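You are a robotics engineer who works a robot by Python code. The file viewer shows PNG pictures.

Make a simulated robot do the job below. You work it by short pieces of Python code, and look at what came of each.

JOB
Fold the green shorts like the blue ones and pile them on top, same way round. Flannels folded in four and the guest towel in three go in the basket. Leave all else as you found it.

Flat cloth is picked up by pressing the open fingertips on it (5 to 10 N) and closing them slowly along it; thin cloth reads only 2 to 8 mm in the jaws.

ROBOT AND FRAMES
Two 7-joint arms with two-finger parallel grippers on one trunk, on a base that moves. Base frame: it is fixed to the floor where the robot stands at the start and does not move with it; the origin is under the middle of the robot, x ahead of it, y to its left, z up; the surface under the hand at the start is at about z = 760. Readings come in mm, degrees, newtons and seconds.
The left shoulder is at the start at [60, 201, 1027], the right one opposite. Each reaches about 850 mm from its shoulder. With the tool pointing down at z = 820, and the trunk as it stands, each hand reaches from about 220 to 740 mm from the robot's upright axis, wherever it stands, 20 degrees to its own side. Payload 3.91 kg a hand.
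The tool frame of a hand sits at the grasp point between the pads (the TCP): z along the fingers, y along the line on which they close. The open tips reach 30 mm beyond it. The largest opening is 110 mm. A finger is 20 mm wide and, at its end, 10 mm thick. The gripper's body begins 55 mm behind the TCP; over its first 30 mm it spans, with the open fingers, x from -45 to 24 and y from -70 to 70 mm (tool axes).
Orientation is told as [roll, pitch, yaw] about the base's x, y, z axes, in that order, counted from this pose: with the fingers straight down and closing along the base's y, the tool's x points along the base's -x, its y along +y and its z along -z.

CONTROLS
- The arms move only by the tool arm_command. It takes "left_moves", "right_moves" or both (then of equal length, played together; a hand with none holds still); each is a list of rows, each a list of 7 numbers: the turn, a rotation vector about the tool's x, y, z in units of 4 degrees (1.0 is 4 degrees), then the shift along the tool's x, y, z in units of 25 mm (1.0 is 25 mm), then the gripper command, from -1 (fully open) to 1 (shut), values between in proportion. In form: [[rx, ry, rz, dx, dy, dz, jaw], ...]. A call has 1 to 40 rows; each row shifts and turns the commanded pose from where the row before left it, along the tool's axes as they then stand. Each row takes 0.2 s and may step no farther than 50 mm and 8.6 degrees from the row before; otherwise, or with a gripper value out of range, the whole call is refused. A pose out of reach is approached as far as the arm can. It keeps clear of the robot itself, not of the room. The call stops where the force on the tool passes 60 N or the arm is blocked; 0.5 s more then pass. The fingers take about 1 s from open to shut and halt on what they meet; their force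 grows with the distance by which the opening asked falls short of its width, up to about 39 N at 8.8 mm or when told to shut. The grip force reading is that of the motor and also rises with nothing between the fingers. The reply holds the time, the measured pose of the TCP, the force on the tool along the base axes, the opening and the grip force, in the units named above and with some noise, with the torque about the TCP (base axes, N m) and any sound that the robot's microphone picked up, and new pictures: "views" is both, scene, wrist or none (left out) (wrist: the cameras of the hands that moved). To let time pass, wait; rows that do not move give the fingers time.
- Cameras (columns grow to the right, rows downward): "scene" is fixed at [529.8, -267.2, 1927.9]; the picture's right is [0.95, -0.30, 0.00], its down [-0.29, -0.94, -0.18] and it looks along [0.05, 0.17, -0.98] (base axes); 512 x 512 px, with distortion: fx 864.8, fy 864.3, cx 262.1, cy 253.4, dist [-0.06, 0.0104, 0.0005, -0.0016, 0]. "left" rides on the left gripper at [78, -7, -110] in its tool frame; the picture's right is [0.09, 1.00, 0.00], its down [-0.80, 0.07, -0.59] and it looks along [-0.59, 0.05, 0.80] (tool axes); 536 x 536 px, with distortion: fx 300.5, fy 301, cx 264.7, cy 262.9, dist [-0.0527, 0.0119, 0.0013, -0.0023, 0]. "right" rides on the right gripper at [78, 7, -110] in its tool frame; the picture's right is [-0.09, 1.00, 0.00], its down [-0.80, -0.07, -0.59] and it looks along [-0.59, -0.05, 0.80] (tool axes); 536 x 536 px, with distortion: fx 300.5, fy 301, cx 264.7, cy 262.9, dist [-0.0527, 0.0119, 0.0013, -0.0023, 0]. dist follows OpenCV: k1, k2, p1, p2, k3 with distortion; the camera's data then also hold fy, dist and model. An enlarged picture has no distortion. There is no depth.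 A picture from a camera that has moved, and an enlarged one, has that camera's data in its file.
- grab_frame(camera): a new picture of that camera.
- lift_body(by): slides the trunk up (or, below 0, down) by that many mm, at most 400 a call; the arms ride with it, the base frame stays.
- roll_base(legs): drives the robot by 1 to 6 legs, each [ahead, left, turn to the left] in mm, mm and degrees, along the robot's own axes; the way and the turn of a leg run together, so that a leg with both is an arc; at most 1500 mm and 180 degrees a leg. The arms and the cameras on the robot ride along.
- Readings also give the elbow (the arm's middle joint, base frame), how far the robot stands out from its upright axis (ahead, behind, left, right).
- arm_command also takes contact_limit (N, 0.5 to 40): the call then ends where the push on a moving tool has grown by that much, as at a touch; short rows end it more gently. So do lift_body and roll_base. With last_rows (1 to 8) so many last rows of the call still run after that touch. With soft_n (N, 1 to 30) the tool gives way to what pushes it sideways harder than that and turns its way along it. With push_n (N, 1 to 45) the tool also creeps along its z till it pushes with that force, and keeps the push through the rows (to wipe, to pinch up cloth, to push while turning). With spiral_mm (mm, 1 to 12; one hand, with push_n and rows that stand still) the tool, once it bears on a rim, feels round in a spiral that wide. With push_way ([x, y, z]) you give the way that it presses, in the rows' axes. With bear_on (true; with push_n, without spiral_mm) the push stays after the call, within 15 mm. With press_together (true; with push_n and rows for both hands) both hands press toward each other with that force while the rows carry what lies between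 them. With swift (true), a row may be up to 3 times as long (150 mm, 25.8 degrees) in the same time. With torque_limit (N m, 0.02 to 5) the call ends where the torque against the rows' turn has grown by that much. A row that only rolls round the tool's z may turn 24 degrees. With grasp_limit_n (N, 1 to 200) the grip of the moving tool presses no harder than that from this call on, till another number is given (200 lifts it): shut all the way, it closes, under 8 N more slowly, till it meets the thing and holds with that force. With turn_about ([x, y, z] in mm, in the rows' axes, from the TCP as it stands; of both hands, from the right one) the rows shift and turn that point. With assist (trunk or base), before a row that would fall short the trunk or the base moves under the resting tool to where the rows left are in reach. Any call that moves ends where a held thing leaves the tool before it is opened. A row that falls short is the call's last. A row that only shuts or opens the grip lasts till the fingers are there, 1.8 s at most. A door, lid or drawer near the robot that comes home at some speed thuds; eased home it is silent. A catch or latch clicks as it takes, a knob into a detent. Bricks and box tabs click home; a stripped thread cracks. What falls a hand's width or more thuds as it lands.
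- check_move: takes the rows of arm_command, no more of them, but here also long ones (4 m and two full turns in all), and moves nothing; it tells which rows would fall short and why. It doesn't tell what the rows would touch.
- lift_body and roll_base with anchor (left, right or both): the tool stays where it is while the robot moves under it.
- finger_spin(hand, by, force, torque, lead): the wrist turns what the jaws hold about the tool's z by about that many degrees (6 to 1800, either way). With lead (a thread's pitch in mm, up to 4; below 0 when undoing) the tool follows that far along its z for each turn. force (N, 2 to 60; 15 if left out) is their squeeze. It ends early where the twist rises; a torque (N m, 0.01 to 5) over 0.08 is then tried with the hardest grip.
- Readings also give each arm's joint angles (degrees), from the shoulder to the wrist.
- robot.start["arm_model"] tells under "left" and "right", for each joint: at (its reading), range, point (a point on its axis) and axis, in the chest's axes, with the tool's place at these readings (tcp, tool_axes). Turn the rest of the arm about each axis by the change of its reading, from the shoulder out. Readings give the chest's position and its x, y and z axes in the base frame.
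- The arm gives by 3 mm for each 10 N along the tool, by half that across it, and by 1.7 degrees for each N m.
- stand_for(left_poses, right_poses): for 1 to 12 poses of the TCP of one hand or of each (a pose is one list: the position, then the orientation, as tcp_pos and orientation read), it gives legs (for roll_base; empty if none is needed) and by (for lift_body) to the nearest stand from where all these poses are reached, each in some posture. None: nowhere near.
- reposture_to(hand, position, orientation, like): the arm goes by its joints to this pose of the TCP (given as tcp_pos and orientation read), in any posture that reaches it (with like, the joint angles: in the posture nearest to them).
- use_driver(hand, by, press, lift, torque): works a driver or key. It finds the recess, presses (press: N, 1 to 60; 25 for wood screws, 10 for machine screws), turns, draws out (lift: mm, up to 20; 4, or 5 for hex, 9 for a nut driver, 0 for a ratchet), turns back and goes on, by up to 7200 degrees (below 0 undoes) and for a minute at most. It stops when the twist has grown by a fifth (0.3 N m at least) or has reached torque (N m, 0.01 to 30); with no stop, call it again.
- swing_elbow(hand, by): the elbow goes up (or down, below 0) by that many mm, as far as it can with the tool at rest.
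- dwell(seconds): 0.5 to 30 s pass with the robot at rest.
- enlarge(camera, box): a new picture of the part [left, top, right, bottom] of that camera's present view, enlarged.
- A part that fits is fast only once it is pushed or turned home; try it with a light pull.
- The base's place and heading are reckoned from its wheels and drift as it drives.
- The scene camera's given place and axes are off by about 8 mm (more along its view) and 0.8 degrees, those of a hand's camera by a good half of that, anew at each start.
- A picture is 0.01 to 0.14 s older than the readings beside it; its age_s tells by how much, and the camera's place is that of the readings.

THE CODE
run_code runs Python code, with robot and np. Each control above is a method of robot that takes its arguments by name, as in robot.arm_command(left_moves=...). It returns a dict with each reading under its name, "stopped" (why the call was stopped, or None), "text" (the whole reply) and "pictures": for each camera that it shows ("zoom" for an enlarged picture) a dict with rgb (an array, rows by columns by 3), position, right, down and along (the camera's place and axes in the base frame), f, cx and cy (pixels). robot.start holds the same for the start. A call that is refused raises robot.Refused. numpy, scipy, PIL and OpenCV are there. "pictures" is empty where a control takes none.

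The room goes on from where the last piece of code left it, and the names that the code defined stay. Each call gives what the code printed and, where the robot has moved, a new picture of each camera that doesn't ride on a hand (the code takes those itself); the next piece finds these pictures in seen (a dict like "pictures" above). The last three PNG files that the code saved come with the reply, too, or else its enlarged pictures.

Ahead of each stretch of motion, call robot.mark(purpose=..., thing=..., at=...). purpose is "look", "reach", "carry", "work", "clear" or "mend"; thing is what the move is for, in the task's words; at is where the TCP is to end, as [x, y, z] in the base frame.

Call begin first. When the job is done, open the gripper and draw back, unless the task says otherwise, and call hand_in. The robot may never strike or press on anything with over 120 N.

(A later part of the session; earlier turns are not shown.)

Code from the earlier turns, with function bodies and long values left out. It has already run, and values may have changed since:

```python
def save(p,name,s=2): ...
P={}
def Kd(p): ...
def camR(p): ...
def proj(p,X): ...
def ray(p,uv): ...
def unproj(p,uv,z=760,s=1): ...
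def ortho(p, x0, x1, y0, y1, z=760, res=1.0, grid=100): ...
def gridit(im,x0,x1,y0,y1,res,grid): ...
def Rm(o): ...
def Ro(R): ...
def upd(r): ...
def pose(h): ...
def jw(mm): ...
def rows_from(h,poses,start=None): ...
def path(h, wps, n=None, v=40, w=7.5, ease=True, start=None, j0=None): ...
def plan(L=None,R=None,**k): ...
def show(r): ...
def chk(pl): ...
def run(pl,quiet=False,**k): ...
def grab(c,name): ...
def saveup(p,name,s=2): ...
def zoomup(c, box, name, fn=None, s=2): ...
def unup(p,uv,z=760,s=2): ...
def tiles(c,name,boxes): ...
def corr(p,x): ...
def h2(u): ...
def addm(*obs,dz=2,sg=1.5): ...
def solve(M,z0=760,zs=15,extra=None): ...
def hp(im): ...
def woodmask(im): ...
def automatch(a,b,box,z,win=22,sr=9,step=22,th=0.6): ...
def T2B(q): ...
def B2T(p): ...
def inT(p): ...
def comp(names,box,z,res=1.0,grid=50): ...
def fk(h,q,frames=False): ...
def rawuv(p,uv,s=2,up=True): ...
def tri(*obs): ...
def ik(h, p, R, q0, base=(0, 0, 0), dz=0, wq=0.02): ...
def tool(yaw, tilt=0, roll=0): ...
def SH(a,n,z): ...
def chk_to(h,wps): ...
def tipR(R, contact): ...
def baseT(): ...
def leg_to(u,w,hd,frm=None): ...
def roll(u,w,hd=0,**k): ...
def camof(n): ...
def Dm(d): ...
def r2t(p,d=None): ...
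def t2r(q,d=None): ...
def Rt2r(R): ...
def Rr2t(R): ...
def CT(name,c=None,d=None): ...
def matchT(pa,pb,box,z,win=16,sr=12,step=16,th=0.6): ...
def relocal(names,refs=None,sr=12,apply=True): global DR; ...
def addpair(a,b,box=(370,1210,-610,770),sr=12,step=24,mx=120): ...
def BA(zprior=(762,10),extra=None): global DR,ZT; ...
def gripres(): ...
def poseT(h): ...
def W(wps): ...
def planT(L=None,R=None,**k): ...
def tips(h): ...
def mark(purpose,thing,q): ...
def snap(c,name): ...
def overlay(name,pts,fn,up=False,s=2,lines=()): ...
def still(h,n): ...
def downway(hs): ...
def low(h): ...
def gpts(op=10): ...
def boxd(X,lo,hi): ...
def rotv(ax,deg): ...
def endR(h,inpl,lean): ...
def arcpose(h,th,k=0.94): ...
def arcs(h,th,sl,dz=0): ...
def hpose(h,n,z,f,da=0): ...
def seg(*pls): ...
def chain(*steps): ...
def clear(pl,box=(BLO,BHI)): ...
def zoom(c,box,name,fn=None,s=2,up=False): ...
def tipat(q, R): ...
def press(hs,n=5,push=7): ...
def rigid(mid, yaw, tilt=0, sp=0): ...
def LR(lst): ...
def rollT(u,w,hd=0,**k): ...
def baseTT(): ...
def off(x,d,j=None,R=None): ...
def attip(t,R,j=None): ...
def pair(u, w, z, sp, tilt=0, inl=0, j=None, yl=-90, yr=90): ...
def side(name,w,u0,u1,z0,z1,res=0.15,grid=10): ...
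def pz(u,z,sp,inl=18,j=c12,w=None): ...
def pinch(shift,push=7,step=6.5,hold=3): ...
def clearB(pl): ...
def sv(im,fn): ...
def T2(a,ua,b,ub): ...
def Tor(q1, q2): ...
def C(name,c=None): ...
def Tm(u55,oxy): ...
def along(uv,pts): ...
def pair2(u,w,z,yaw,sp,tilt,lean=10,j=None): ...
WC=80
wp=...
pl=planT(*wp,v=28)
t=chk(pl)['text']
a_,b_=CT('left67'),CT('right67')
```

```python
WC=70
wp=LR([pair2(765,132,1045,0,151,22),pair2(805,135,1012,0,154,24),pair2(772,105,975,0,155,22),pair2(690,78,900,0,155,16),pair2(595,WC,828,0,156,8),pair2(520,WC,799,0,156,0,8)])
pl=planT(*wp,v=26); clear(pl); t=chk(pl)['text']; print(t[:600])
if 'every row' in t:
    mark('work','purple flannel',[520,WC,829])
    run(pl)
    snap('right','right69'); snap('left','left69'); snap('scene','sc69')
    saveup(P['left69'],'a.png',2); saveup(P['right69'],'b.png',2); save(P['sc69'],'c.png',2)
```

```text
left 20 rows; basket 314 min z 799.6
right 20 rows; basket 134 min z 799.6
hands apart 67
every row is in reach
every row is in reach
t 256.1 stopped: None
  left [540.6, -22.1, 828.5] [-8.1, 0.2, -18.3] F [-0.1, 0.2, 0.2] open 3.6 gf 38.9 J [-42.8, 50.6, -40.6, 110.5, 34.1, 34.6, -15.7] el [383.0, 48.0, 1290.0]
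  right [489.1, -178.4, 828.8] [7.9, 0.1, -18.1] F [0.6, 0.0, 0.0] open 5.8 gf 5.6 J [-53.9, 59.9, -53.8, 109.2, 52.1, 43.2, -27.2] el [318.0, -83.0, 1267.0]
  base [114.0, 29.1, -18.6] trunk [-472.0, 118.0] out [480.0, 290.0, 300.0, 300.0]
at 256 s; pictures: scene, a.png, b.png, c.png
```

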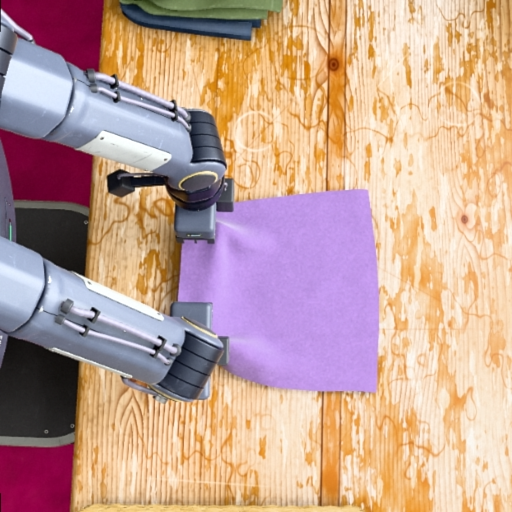

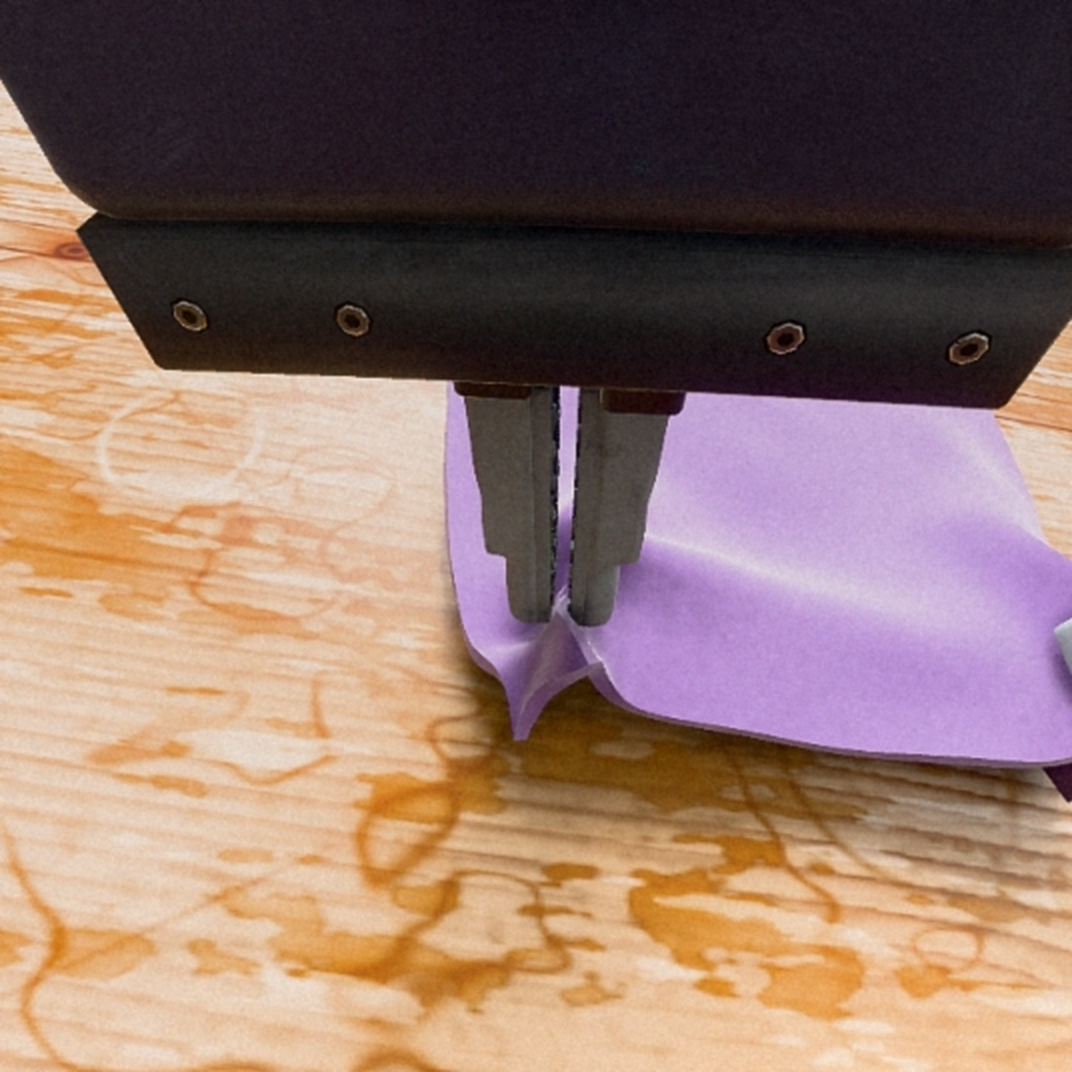

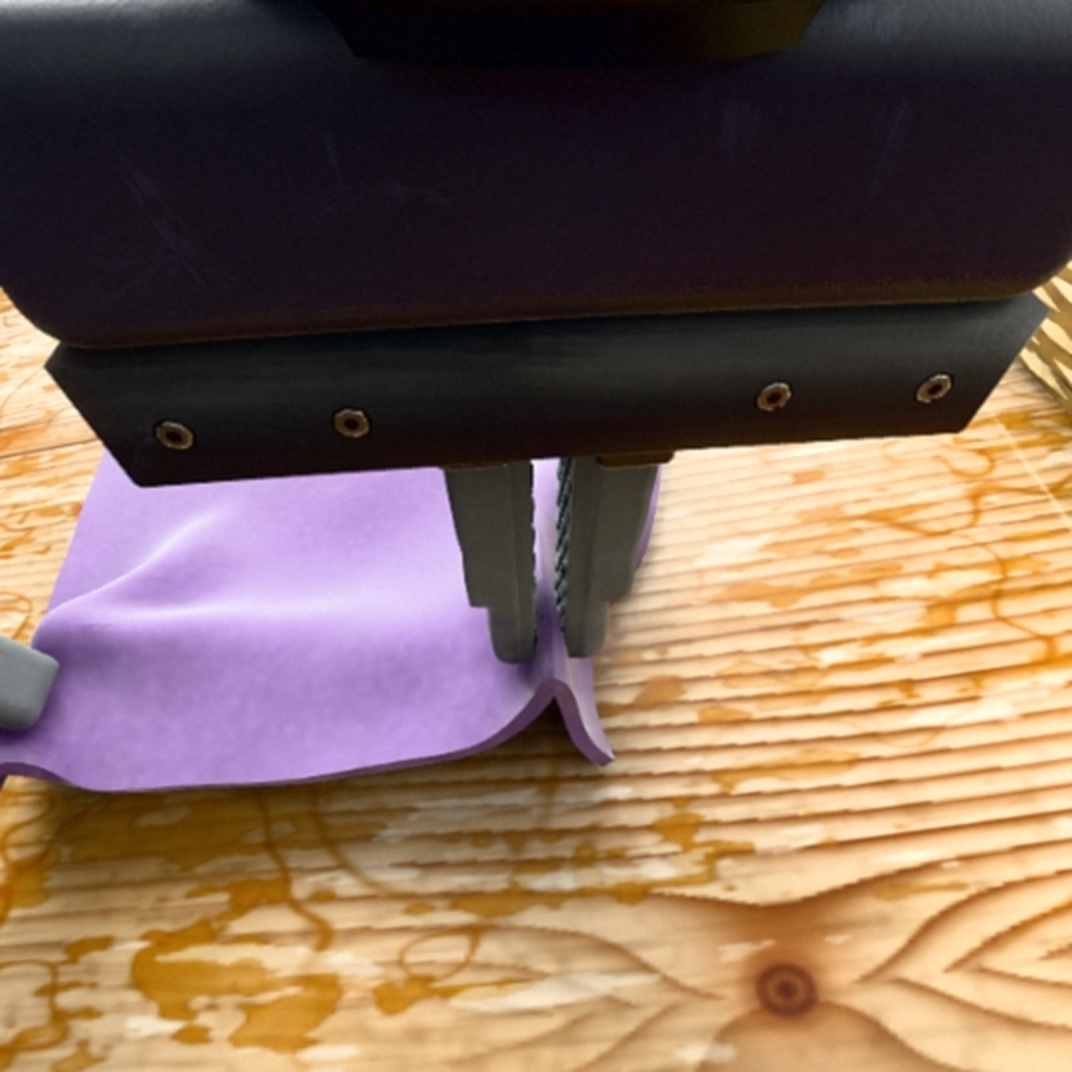

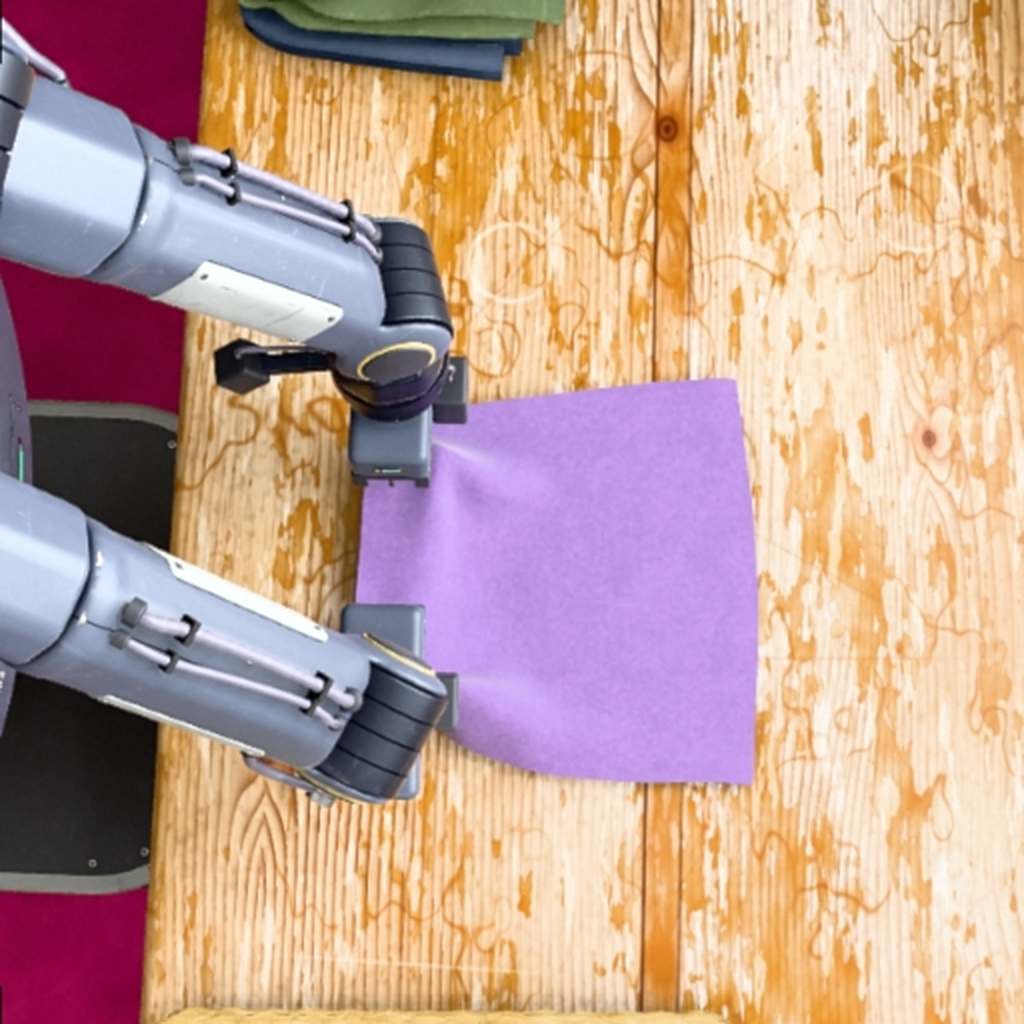

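```python
s1=LR([pair2(508,WC,780,0,156,0,6),pair2(504,WC,767.5,0,157,0,3)])
s2=LR([pair2(504,WC,767,0,196,0,2,jw(52))])
s3=LR([pair2(504,WC,790,0,200,0,2,jw(56))])
pl=chain((*s1,dict(v=14)),(*s2,dict(n=6,ease=False)),(*s3,dict(n=2,ease=False)))
clear(pl); t=chk(pl)['text']; print(t[:200])
mark('clear','purple flannel',[504,WC,820])
run(pl)
snap('right','right70'); snap('left','left70'); snap('scene','sc70')
saveup(P['left70'],'a.png',2); saveup(P['right70'],'b.png',2); sv(ortho(CT('sc70'),440,820,-120,260,z=765,res=0.4,grid=50),'c.png')
```

```text
left 11 rows; basket 305 min z 767.7
right 11 rows; basket 120 min z 767.7
hands apart 54
every row is in reach
every row is in reach
t 259.2 stopped: None
  left [530.7, -0.4, 819.8] [-2.0, -0.1, -18.3] F [-0.1, 0.2, 0.0] open 55.6 gf 0.1 J [-43.2, 50.1, -38.9, 113.9, 23.1, 29.9, -5.8] el [381.0, 50.0, 1292.0]
  right [467.8, -191.6, 818.7] [2.0, 0.0, -18.4] F [0.5, -0.2, -0.2] open 55.8 gf 0.2 J [-56.8, 62.4, -56.1, 112.5, 51.0, 40.5, -26.1] el [316.0, -63.0, 1260.0]
  base [114.0, 29.1, -18.6] trunk [-472.0, 118.0] out [460.0, 290.0, 300.0, 300.0]
at 259 s; pictures: scene, a.png, b.png, c.png
```

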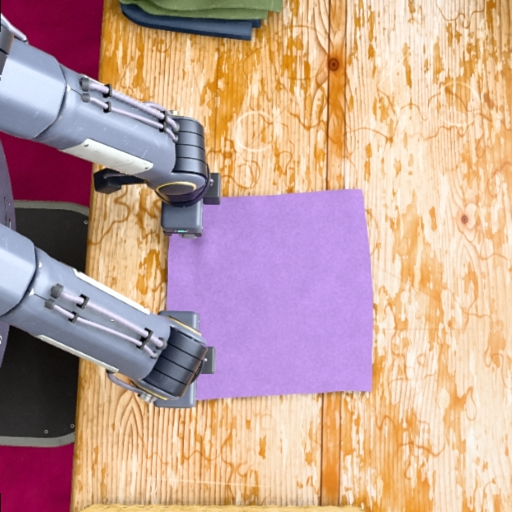

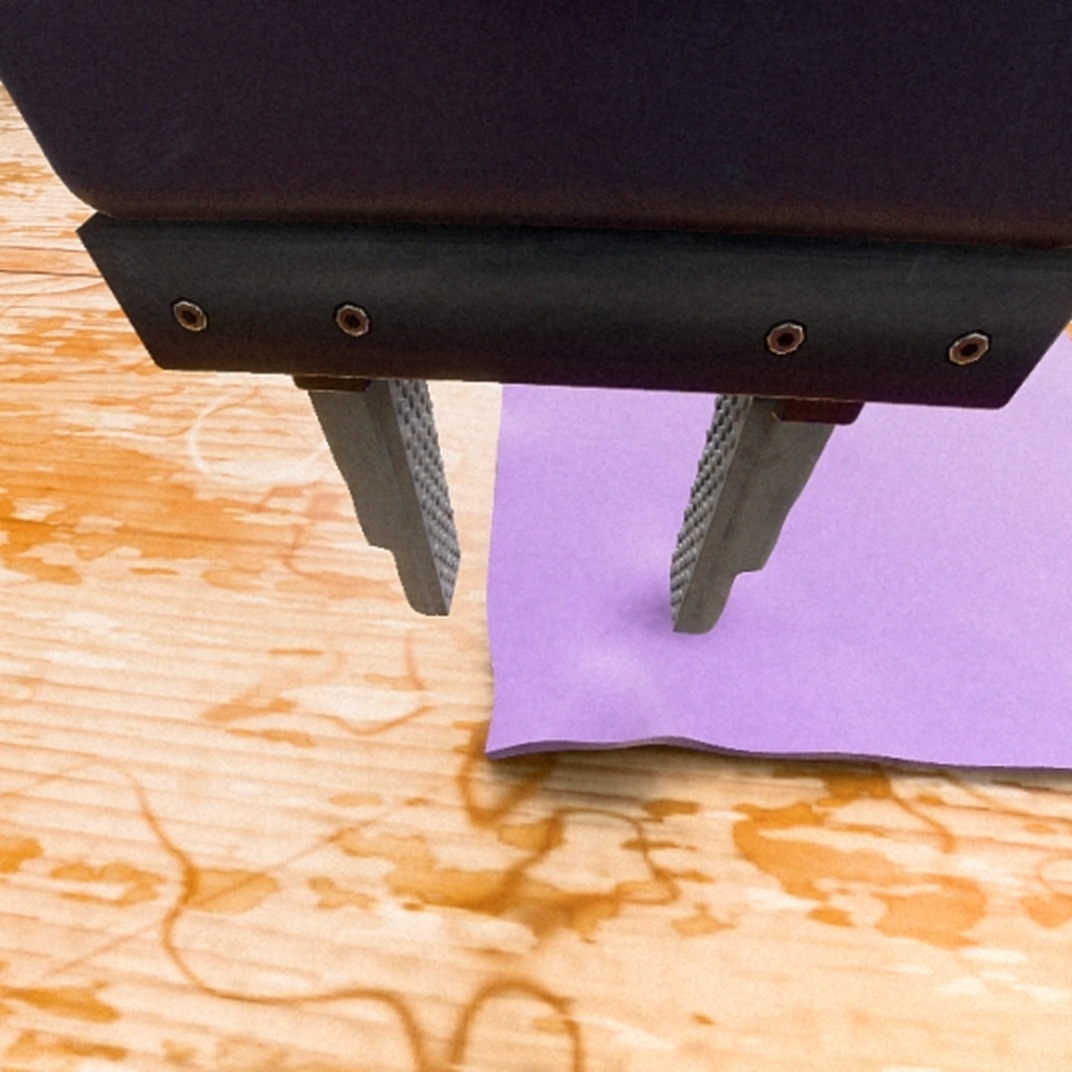

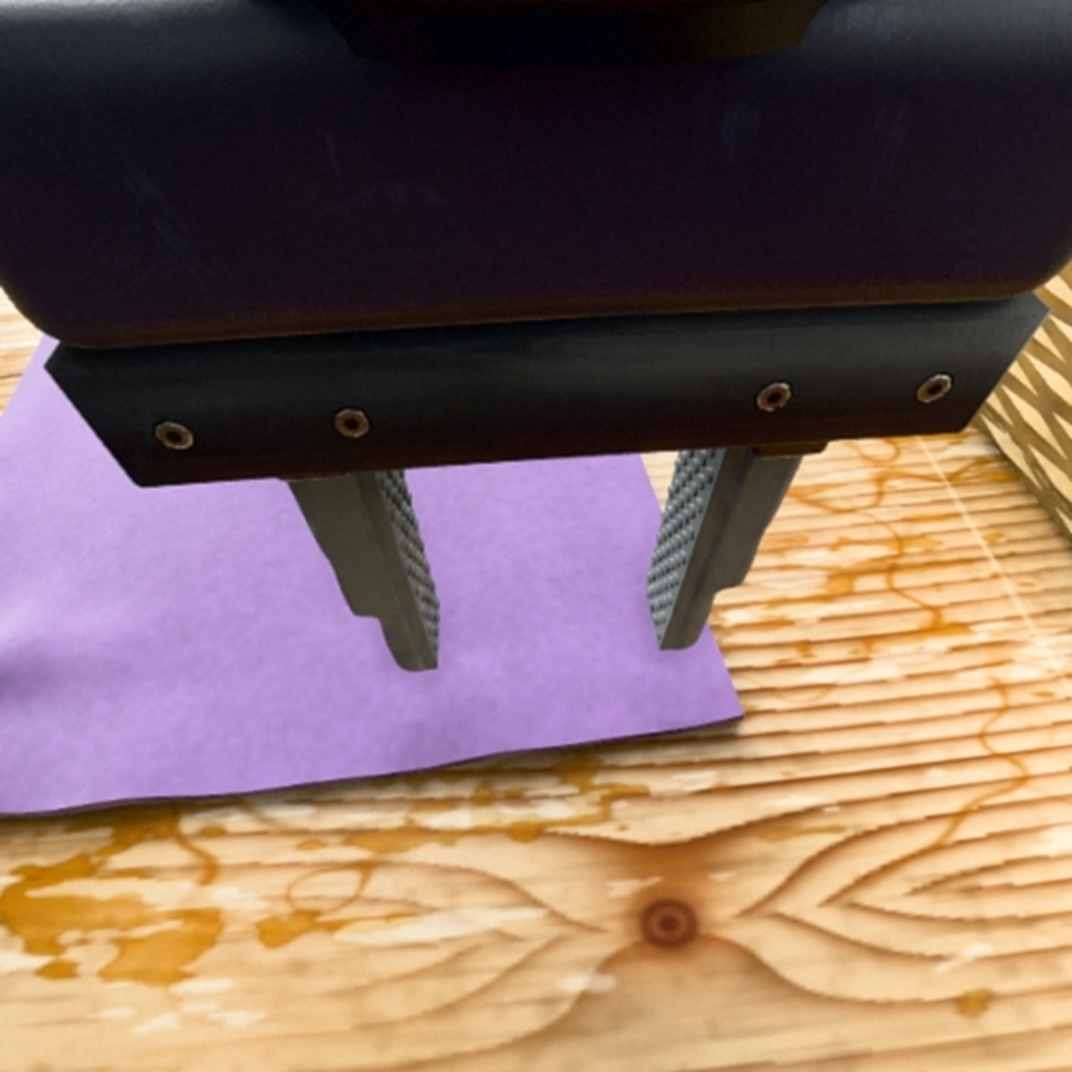

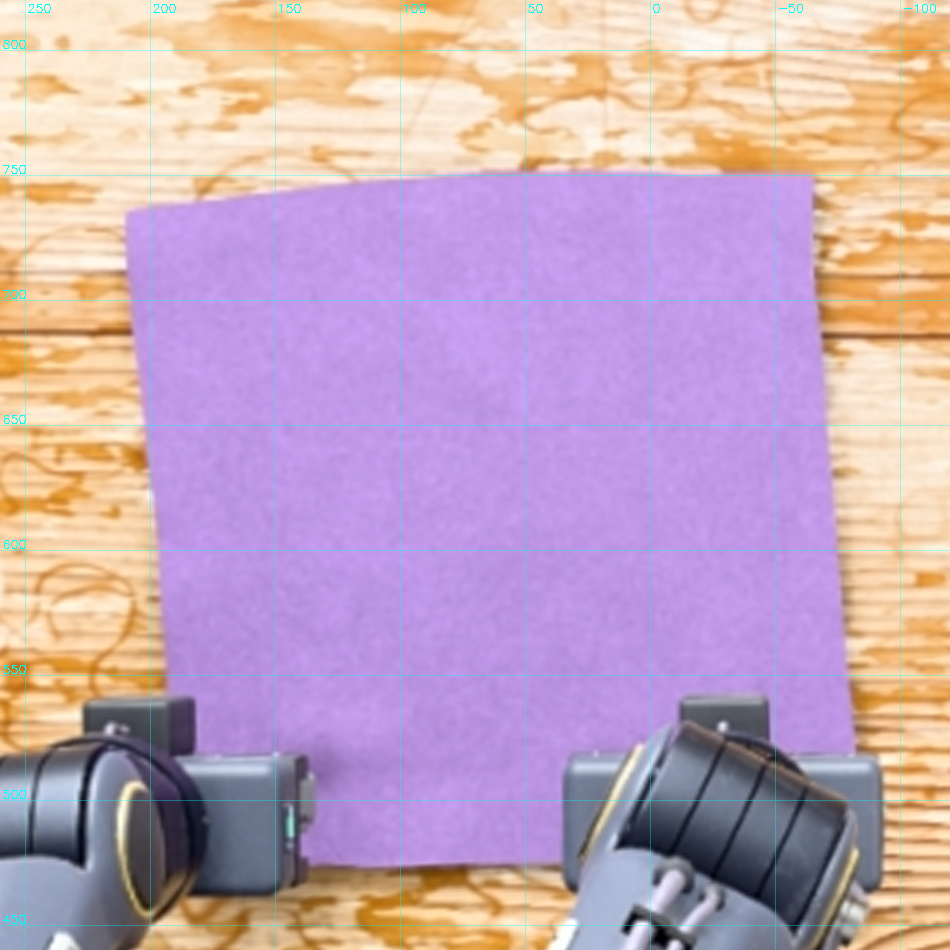

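```python
nl=unup(CT('left70'),(487,750),765)[0]; nr=unup(CT('right70'),(742,714),765)[0]; print(nl,nr)
fl=np.array([735,210,765.]); fr=np.array([749,-65,765.])
ml=(nl+fl)/2; mr=(nr+fr)/2; print(ml,mr,np.linalg.norm(fl-nl),np.linalg.norm(fr-nr),np.linalg.norm(ml-mr))
# check scene against hand camera on the side edges
print(unup(CT('right70'),[(640,453),(700,610)],765),unup(CT('left70'),[(502,385),(488,590)],765))
```

```text
[468.3 185.3 765. ] [482.8 -82.6 765. ]
[601.7 197.7 765. ] [615.9 -73.8 765. ] 267.7936538683912 266.76401447907597 271.84023515248214
[[586.2 -73.5 765. ]
 [516.8 -79.1 765. ]] [[615.4 199.9 765. ]
 [517.5 191.8 765. ]]
at 259 s; pictures: none, as the robot has not moved
```

```python
def pair3(u,w,z,sp,tilt=0,inl=0,j=None,yaw=0):
    Y=rotv([0,0,1],yaw); Bm=Y@rotv([0,1,0],-tilt); e=Y@np.array([0,1.,0]); c=np.array([u,w,z],float)
    return {'left':attip(c+e*sp/2,Bm@tool(-90,inl),j),'right':attip(c-e*sp/2,Bm@tool(90,inl),j)}
UM,WM,SP,YW=614,62,217,3
mid={'left':attip([555,172,825],tool(-42,2),jw(56)),'right':attip([562,-44,825],tool(48,2),jw(56))}
wp=LR([mid,pair3(UM,WM,798,SP,0,3,jw(56),YW),pair3(UM,WM,769,SP,0,3,jw(56),YW)])
pl=planT(*wp,v=25); clear(pl); t=chk(pl)['text']; print(t[:300])
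if 'every row' in t:
    mark('reach','purple flannel',[UM,WM,796])
    run(pl,quiet=True); press(['left','right'],n=4,push=8)
    snap('right','right71'); snap('left','left71')
    mark('work','purple flannel',[UM+14,WM,796])
    pinch({'left':[14,0.7,0],'right':[14,0.7,0]},step=5,push=8)
    snap('right','right72'); snap('left','left72'); snap('scene','sc72')
    saveup(P['left72'],'a.png',2); saveup(P['right72'],'b.png',2)
```

```text
left 14 rows; basket 315 min z 770.5
right 14 rows; basket 69 min z 770.5
hands apart 74
every row is in reach
every row is in reach
t 263.3 stopped: None
  left [631.5, -32.0, 793.8] [0.1, -3.1, -105.2] F [0.2, 0.7, 6.6] open 55.6 gf 0.1 J [-19.8, 55.8, -17.4, 90.5, -4.1, 37.5, -73.8] el [473.0, 92.0, 1239.0]
  right [572.5, -244.0, 794.1] [0.0, -2.9, 74.6] F [-1.8, -0.5, 7.4] open 55.8 gf 0.1 J [-31.3, 62.4, -36.2, 86.9, 22.5, 42.1, -99.3] el [375.0, -178.0, 1228.0]
  base [114.0, 29.1, -18.7] trunk [-472.0, 118.0] out [580.0, 290.0, 290.0, 300.0]
{'left': (array([609.4, 170.5, 763.8]), np.float64(763.4)), 'right': (array([619.7, -46.1, 764.1]), np.float64(763.7))}
t 266.5 stopped: None
  left [644.3, -35.8, 793.6] [-0.2, -3.0, -105.1] F [-2.6, 0.9, 6.8] open 6.3 gf 9.8 J [-18.9, 57.2, -17.0, 86.8, -4.1, 40.0, -74.1] el [478.0, 90.0, 1231.0]
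  right [586.2, -247.8, 794.0] [0.1, -3.0, 74.7] F [-2.5, 0.7, 8.4] open 6.8 gf 6.8 J [-30.1, 63.7, -36.0, 83.1, 22.0, 44.3, -98.7] el [380.0, -181.0, 1220.0]
  base [114.0, 29.1, -18.6] trunk [-472.0, 118.0] out [600.0, 290.0, 290.0, 300.0]
{'left': (array([622.6, 171. , 763.6]), np.float64(763.2)), 'right': (array([633.9, -45.4, 764. ]), np.float64(763.6))}
at 267 s; pictures: scene, a.png, b.png
```

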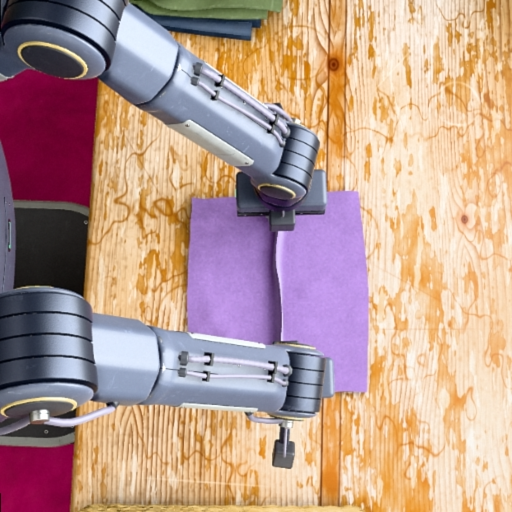

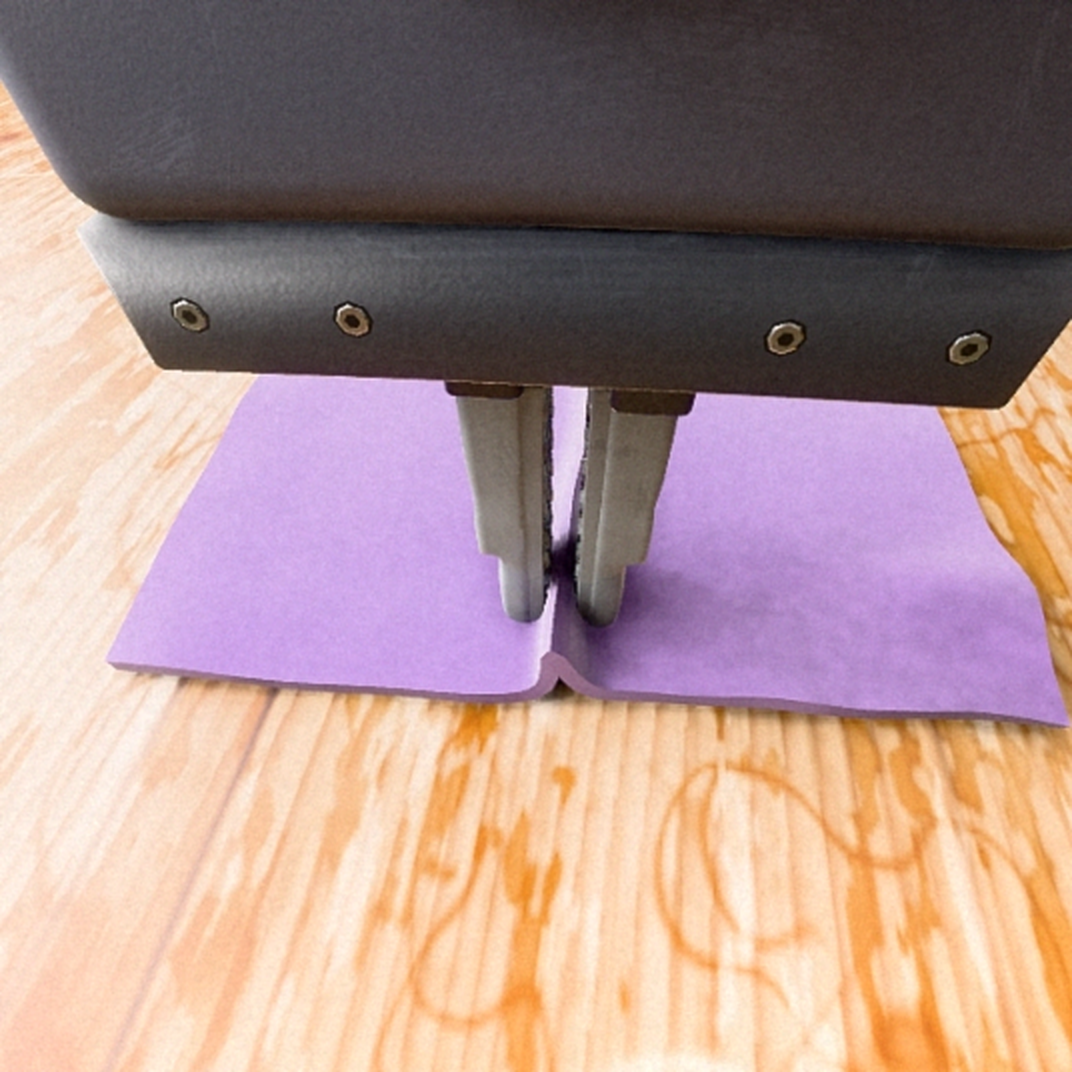

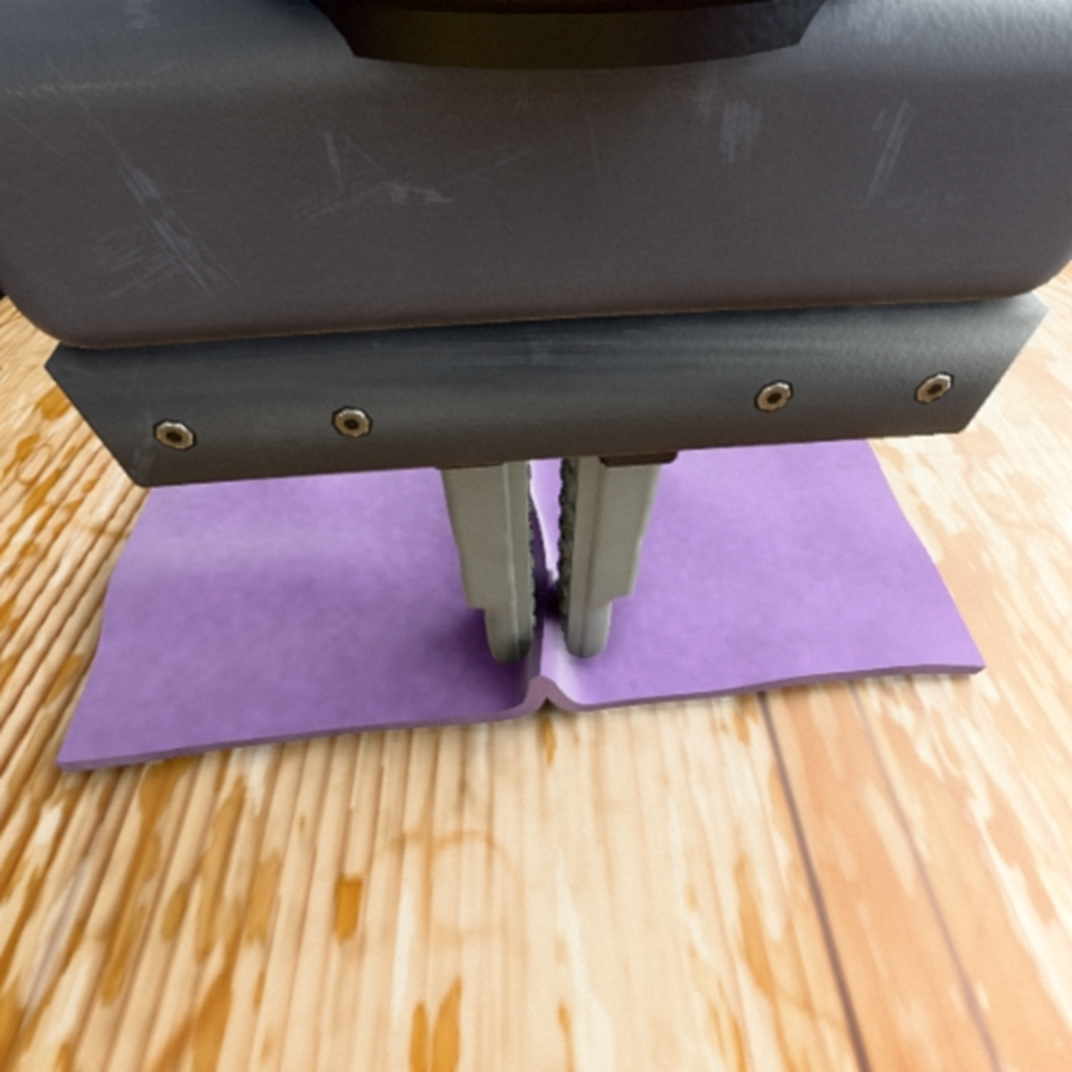

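```python
SP=218; WC=66
wp=LR([pair3(633,63,845,SP,0,3,None,3),pair3(665,64,902,SP,6,4,None,2),pair3(730,WC,915,SP,16,5,None,0),pair3(768,WC,893,SP,25,6),pair3(735,WC,848,SP,36,6),pair3(672,WC,803,SP,45,6),pair3(610,WC,779,SP,48,6)])
pl=planT(*wp,v=24); clear(pl); t=chk(pl)['text']; print(t[:300])
if 'every row' in t:
    mark('work','purple flannel',[588,WC,799])
    run(pl)
    snap('right','right73'); snap('left','left73'); snap('scene','sc73')
    saveup(P['left73'],'a.png',2); saveup(P['right73'],'b.png',2)
```

```text
left 20 rows; basket 336 min z 772.2
right 20 rows; basket 36 min z 772.2
hands apart 124
every row is in reach
every row is in reach
t 271.1 stopped: None
  left [613.9, -19.6, 796.6] [48.1, -3.6, -113.1] F [-0.3, 0.2, 0.5] open 5.3 gf 5.9 J [-34.0, 61.0, -31.6, 124.8, 0.8, -43.6, -74.5] el [432.0, 26.0, 1238.0]
  right [542.6, -233.4, 795.4] [-48.5, -4.3, 76.0] F [0.6, 0.0, -0.1] open 3.9 gf 38.3 J [-14.6, 55.4, -8.7, 124.3, 12.8, -46.4, -101.9] el [358.0, -269.0, 1232.0]
  base [114.0, 29.1, -18.6] trunk [-472.0, 118.0] out [520.0, 290.0, 300.0, 290.0]
at 271 s; pictures: scene, a.png, b.png
```

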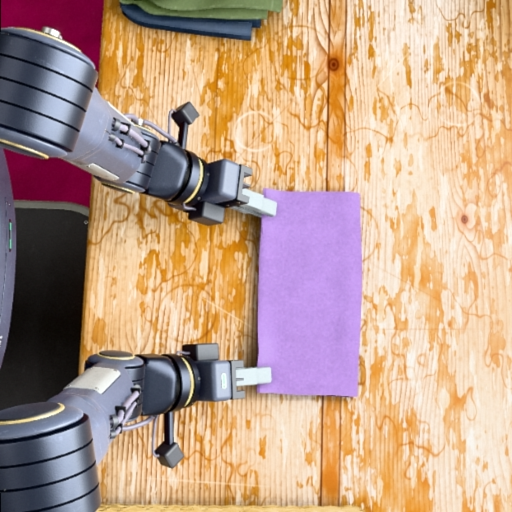

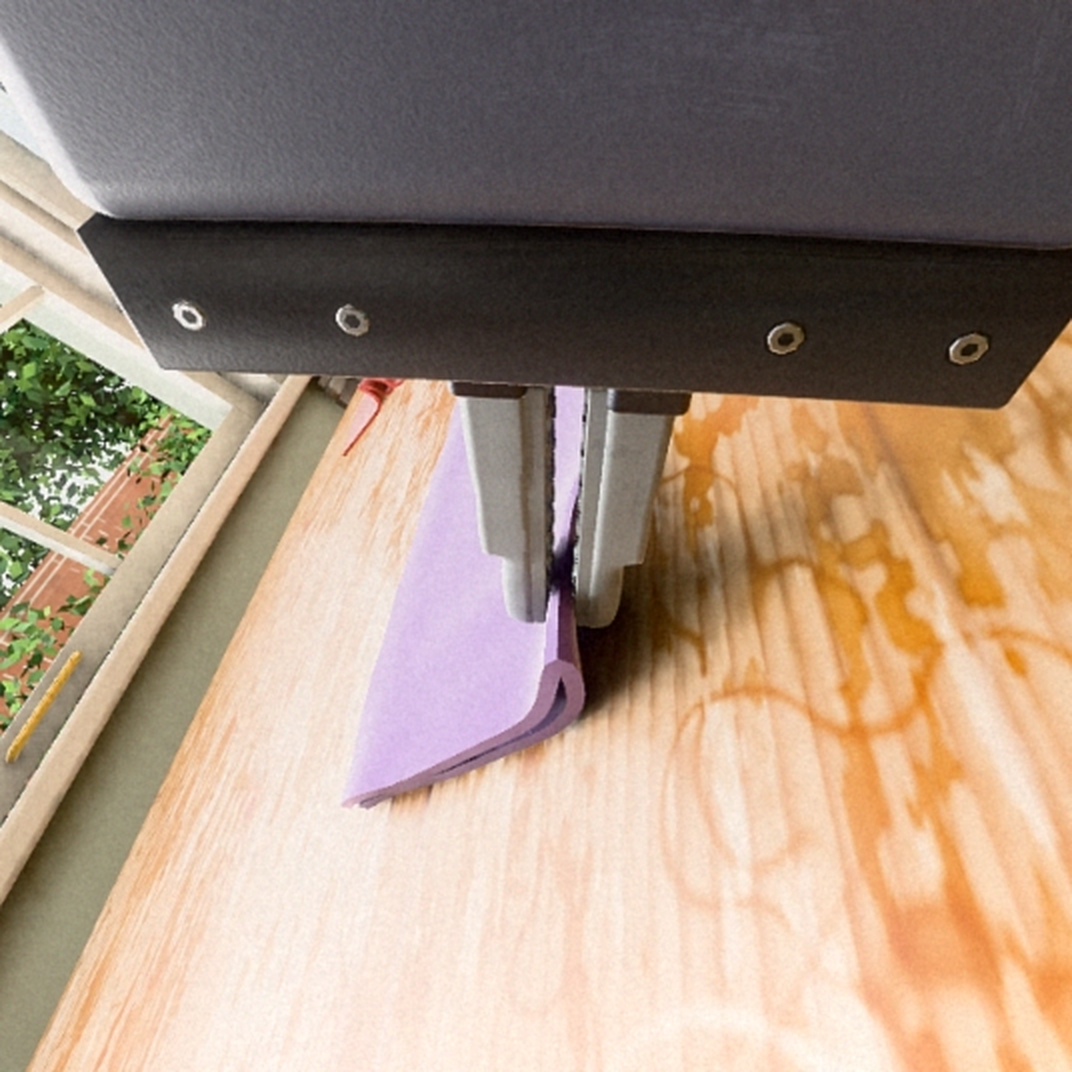

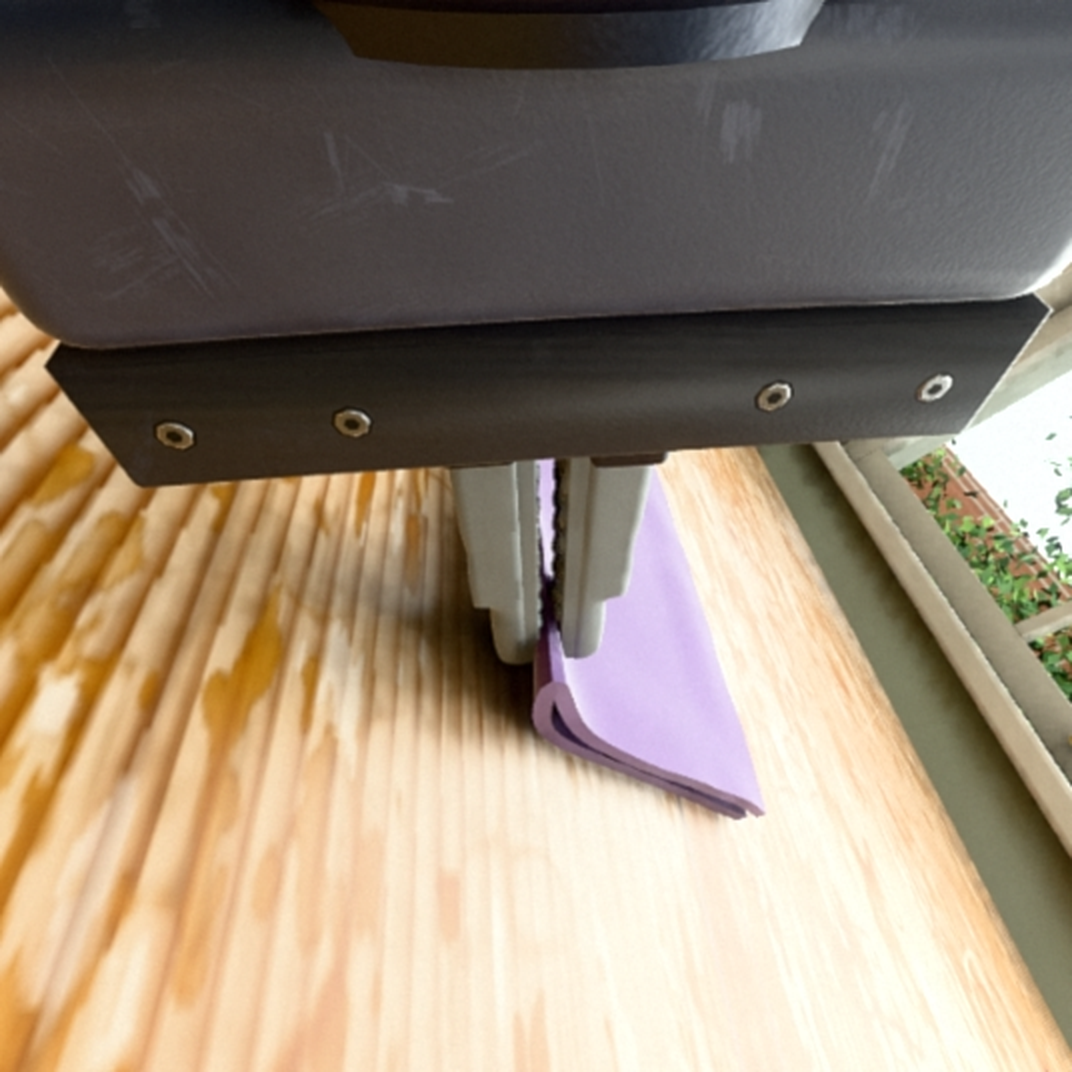

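```python
a=pair3(610,WC,779,SP,48,6,jw(17)); b=pair3(580,WC,781,SP+2,47,6,jw(19))
L2=[b['left'],attip([562,200,830],tool(-85,8,30),jw(35)),attip([570,275,915],tool(-70,18,10),jw(45))]
R2=[b['right'],attip([570,-30,830],tool(70,0,-28),jw(40)),attip([635,50,850],tool(18,0,-4),jw(58)),attip([666,70,812],tool(0),jw(58))]
pl=chain(([a['left']],[a['right']],dict(n=3)),(L2,R2,dict(v=26)))
clear(pl); t=chk(pl)['text']; print(t[:300])
if 'every row' in t:
    k=7
    mark('clear','purple flannel',[550,WC,820]); run({h:ps[:k] for h,ps in pl.items()},quiet=True)
    snap('scene','sc74'); snap('right','right74'); snap('left','left74')
    mark('reach','purple flannel',[666,70,842]); run({h:ps[k:] for h,ps in pl.items()})
    snap('left','left75'); snap('right','right75'); snap('scene','sc75')
    saveup(P['left75'],'a.png',2); saveup(P['right75'],'b.png',2); sv(ortho(CT('sc74'),540,800,-120,260,z=770,res=0.4,grid=50),'c.png')
```

```text
left 19 rows; basket 346 min z 765.8
right 19 rows; basket 34 min z 765.9
hands apart 85
every row is in reach
every row is in reach
t 276.5 stopped: None
  left [621.7, 87.6, 942.5] [10.1, -18.0, -88.6] F [-0.3, 0.2, 0.7] open 43.2 gf 0.0 J [-14.1, 20.0, -22.2, 111.0, 5.0, 34.0, -80.7] el [364.0, 240.0, 1336.0]
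  right [652.9, -146.0, 840.3] [-0.4, 0.1, -18.2] F [0.3, -0.1, -0.1] open 59.0 gf 0.0 J [-12.6, 66.8, 18.3, 64.4, 139.7, -64.8, -136.8] el [395.0, -263.0, 1176.0]
  base [114.0, 29.1, -18.6] trunk [-472.0, 118.0] out [620.0, 290.0, 340.0, 290.0]
at 276 s; pictures: scene, a.png, b.png, c.png
```

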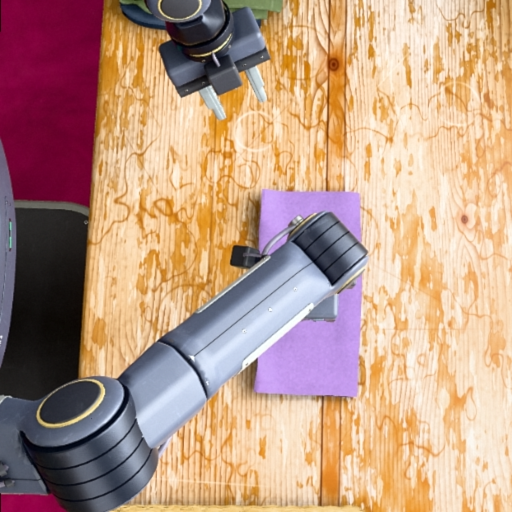

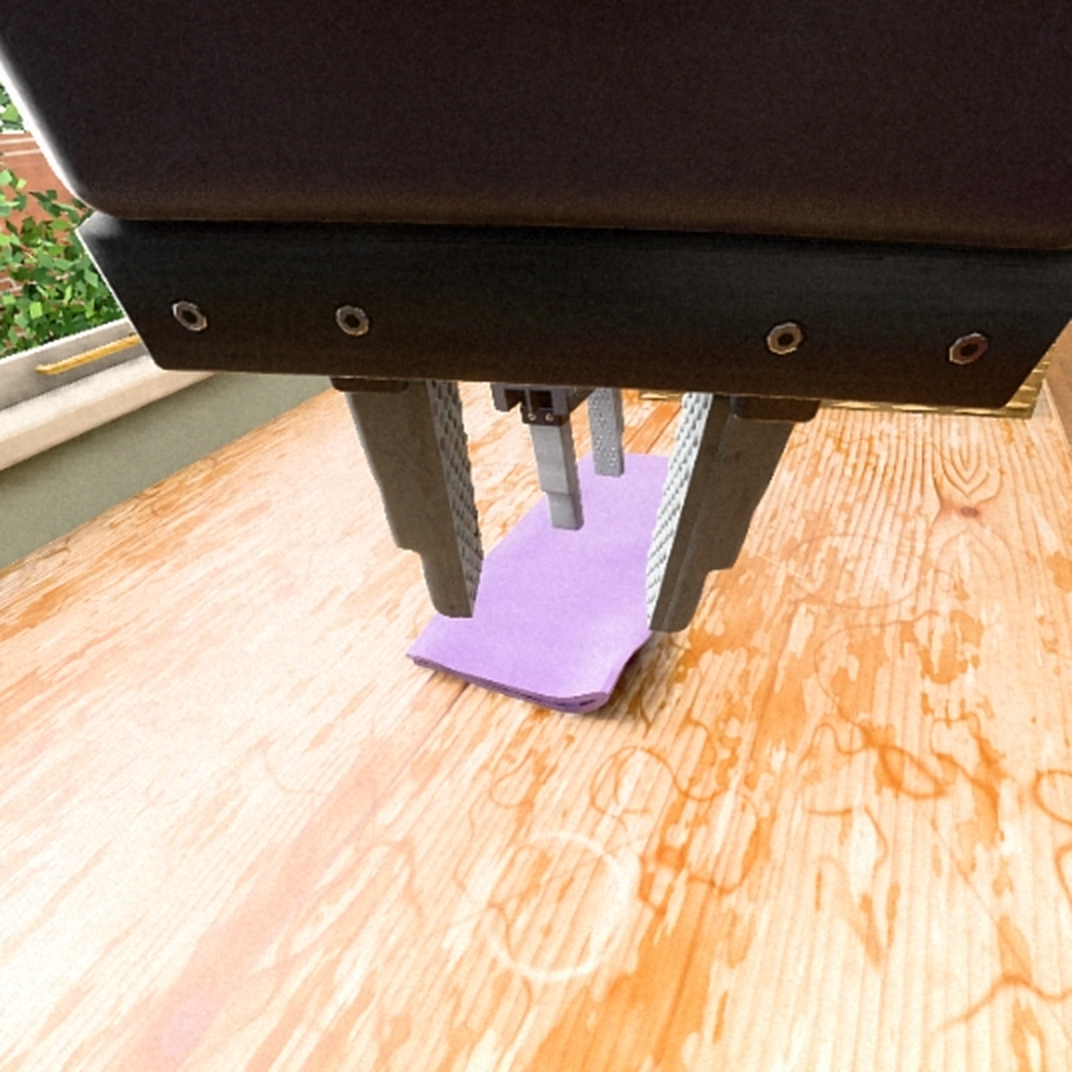

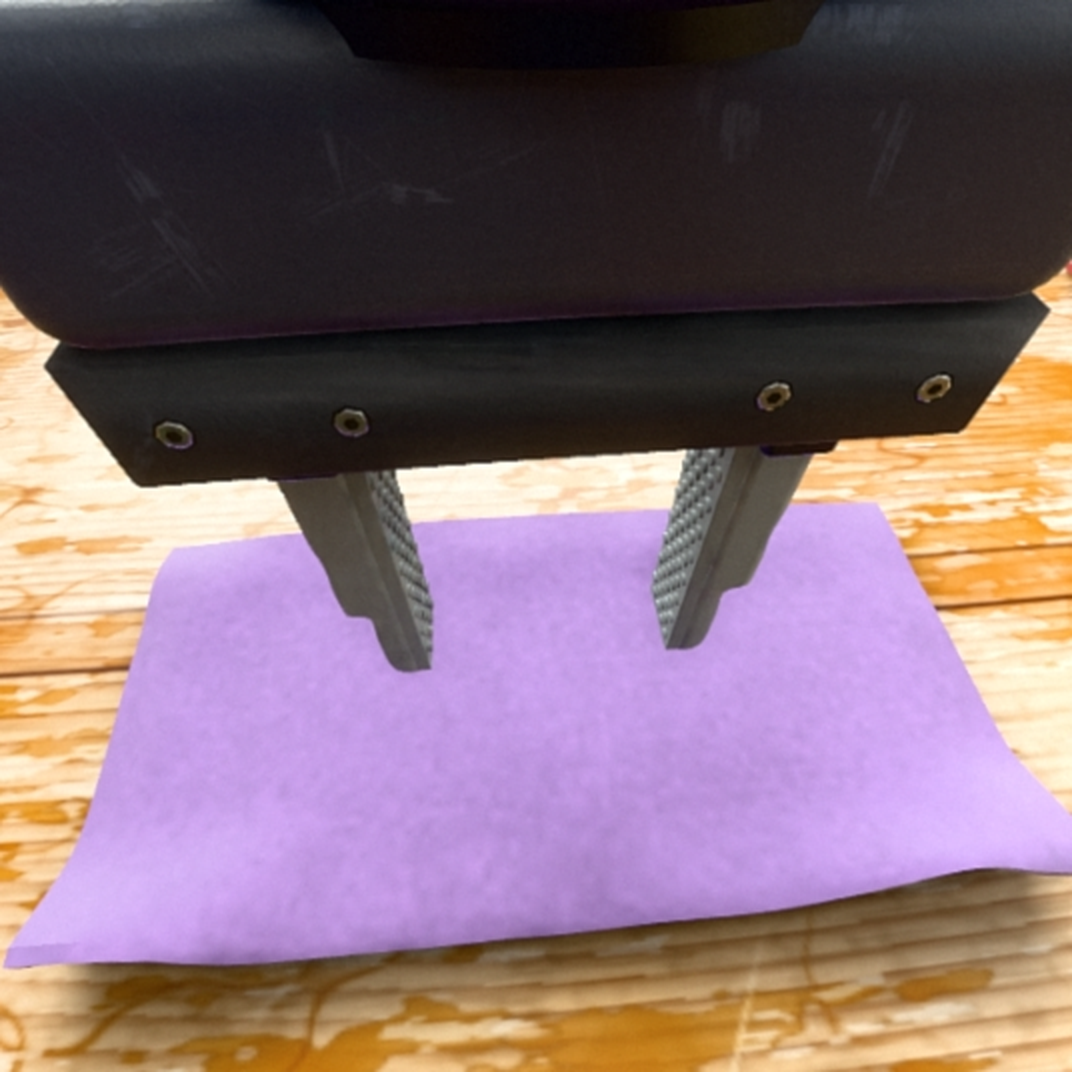

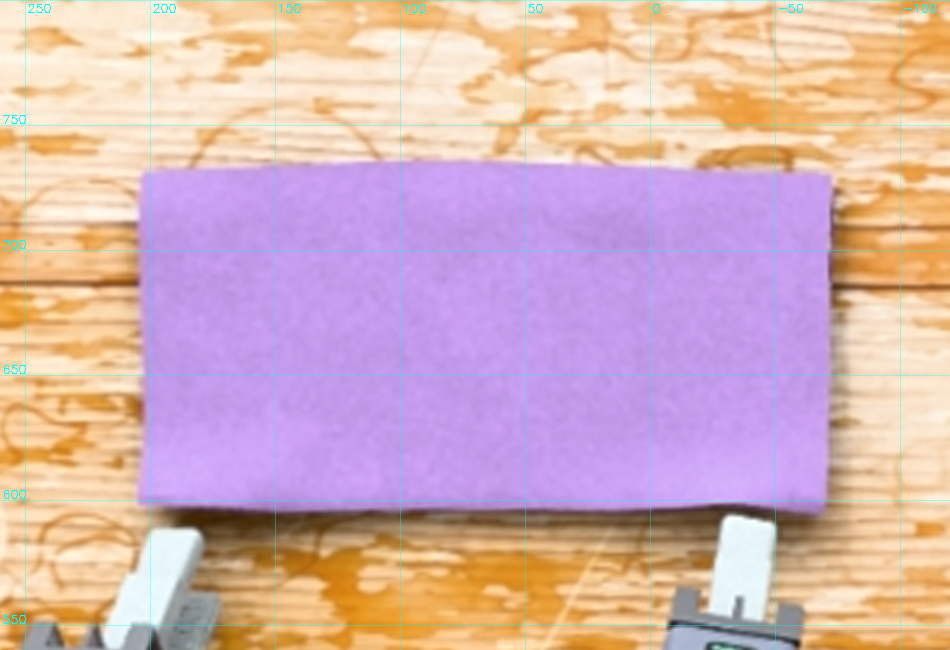

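```python
UF=480
carry=[attip([650,70,850],tool(0)),attip([638,55,930],tool(0)),attip([590,-60,1008],tool(0)),attip([505,-235,1020],tool(0,0,5)),attip([UF,-288,975],tool(0,0,14))]
lay=[attip([UF,-262,935],tool(0,0,21)),attip([UF,-252,905],tool(0,0,26)),attip([UF,-275,875],tool(0,0,31)),attip([UF,-315,835],tool(0,0,37)),attip([UF,-350,806],tool(0,0,40)),attip([UF,-372,794],tool(0,0,40))]
pl_=chain((None,carry,dict(v=45)),(None,lay,dict(v=30))); clearB(pl_); t=chk(pl_)['text']; print(t[:500])
if 'every row' in t:
    mark('reach','purple flannel',[665,70,798])
    run(planT(R=[attip([665,70,772],tool(0),jw(58))],v=18),quiet=True)
    press(['right'],n=4,push=8)
    mark('work','purple flannel',[652,70,797])
    pinch({'right':[-13,0,0]},step=5.5,push=8)
    snap('left','left76'); snap('right','right76')
    zoomup('left',[380,380,760,760],'zl76',fn='a.png'); saveup(P['right76'],'b.png',2)
```

```text
right 23 rows {'near': 16, 'far': 201, 'left': 39, 'right': 72} min z 770.5
right hand would fall short: row 22, 23 (row 22: joint 6, 7 at its end (1 is at the shoulder); short by 26.0 mm and 1.0 degrees; another posture of the arm reaches the last pose; with assist the robot looks for a place from which the rows are in reach)
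right hand would fall short: row 22, 23 (row 22: joint 6, 7 at its end (1 is at the shoulder); short by 26.0 mm and 1.0 degrees; another posture of the arm reaches the last pose; with assist the robot looks for a place from which the rows are in reach)
at 276 s; pictures: scene
```

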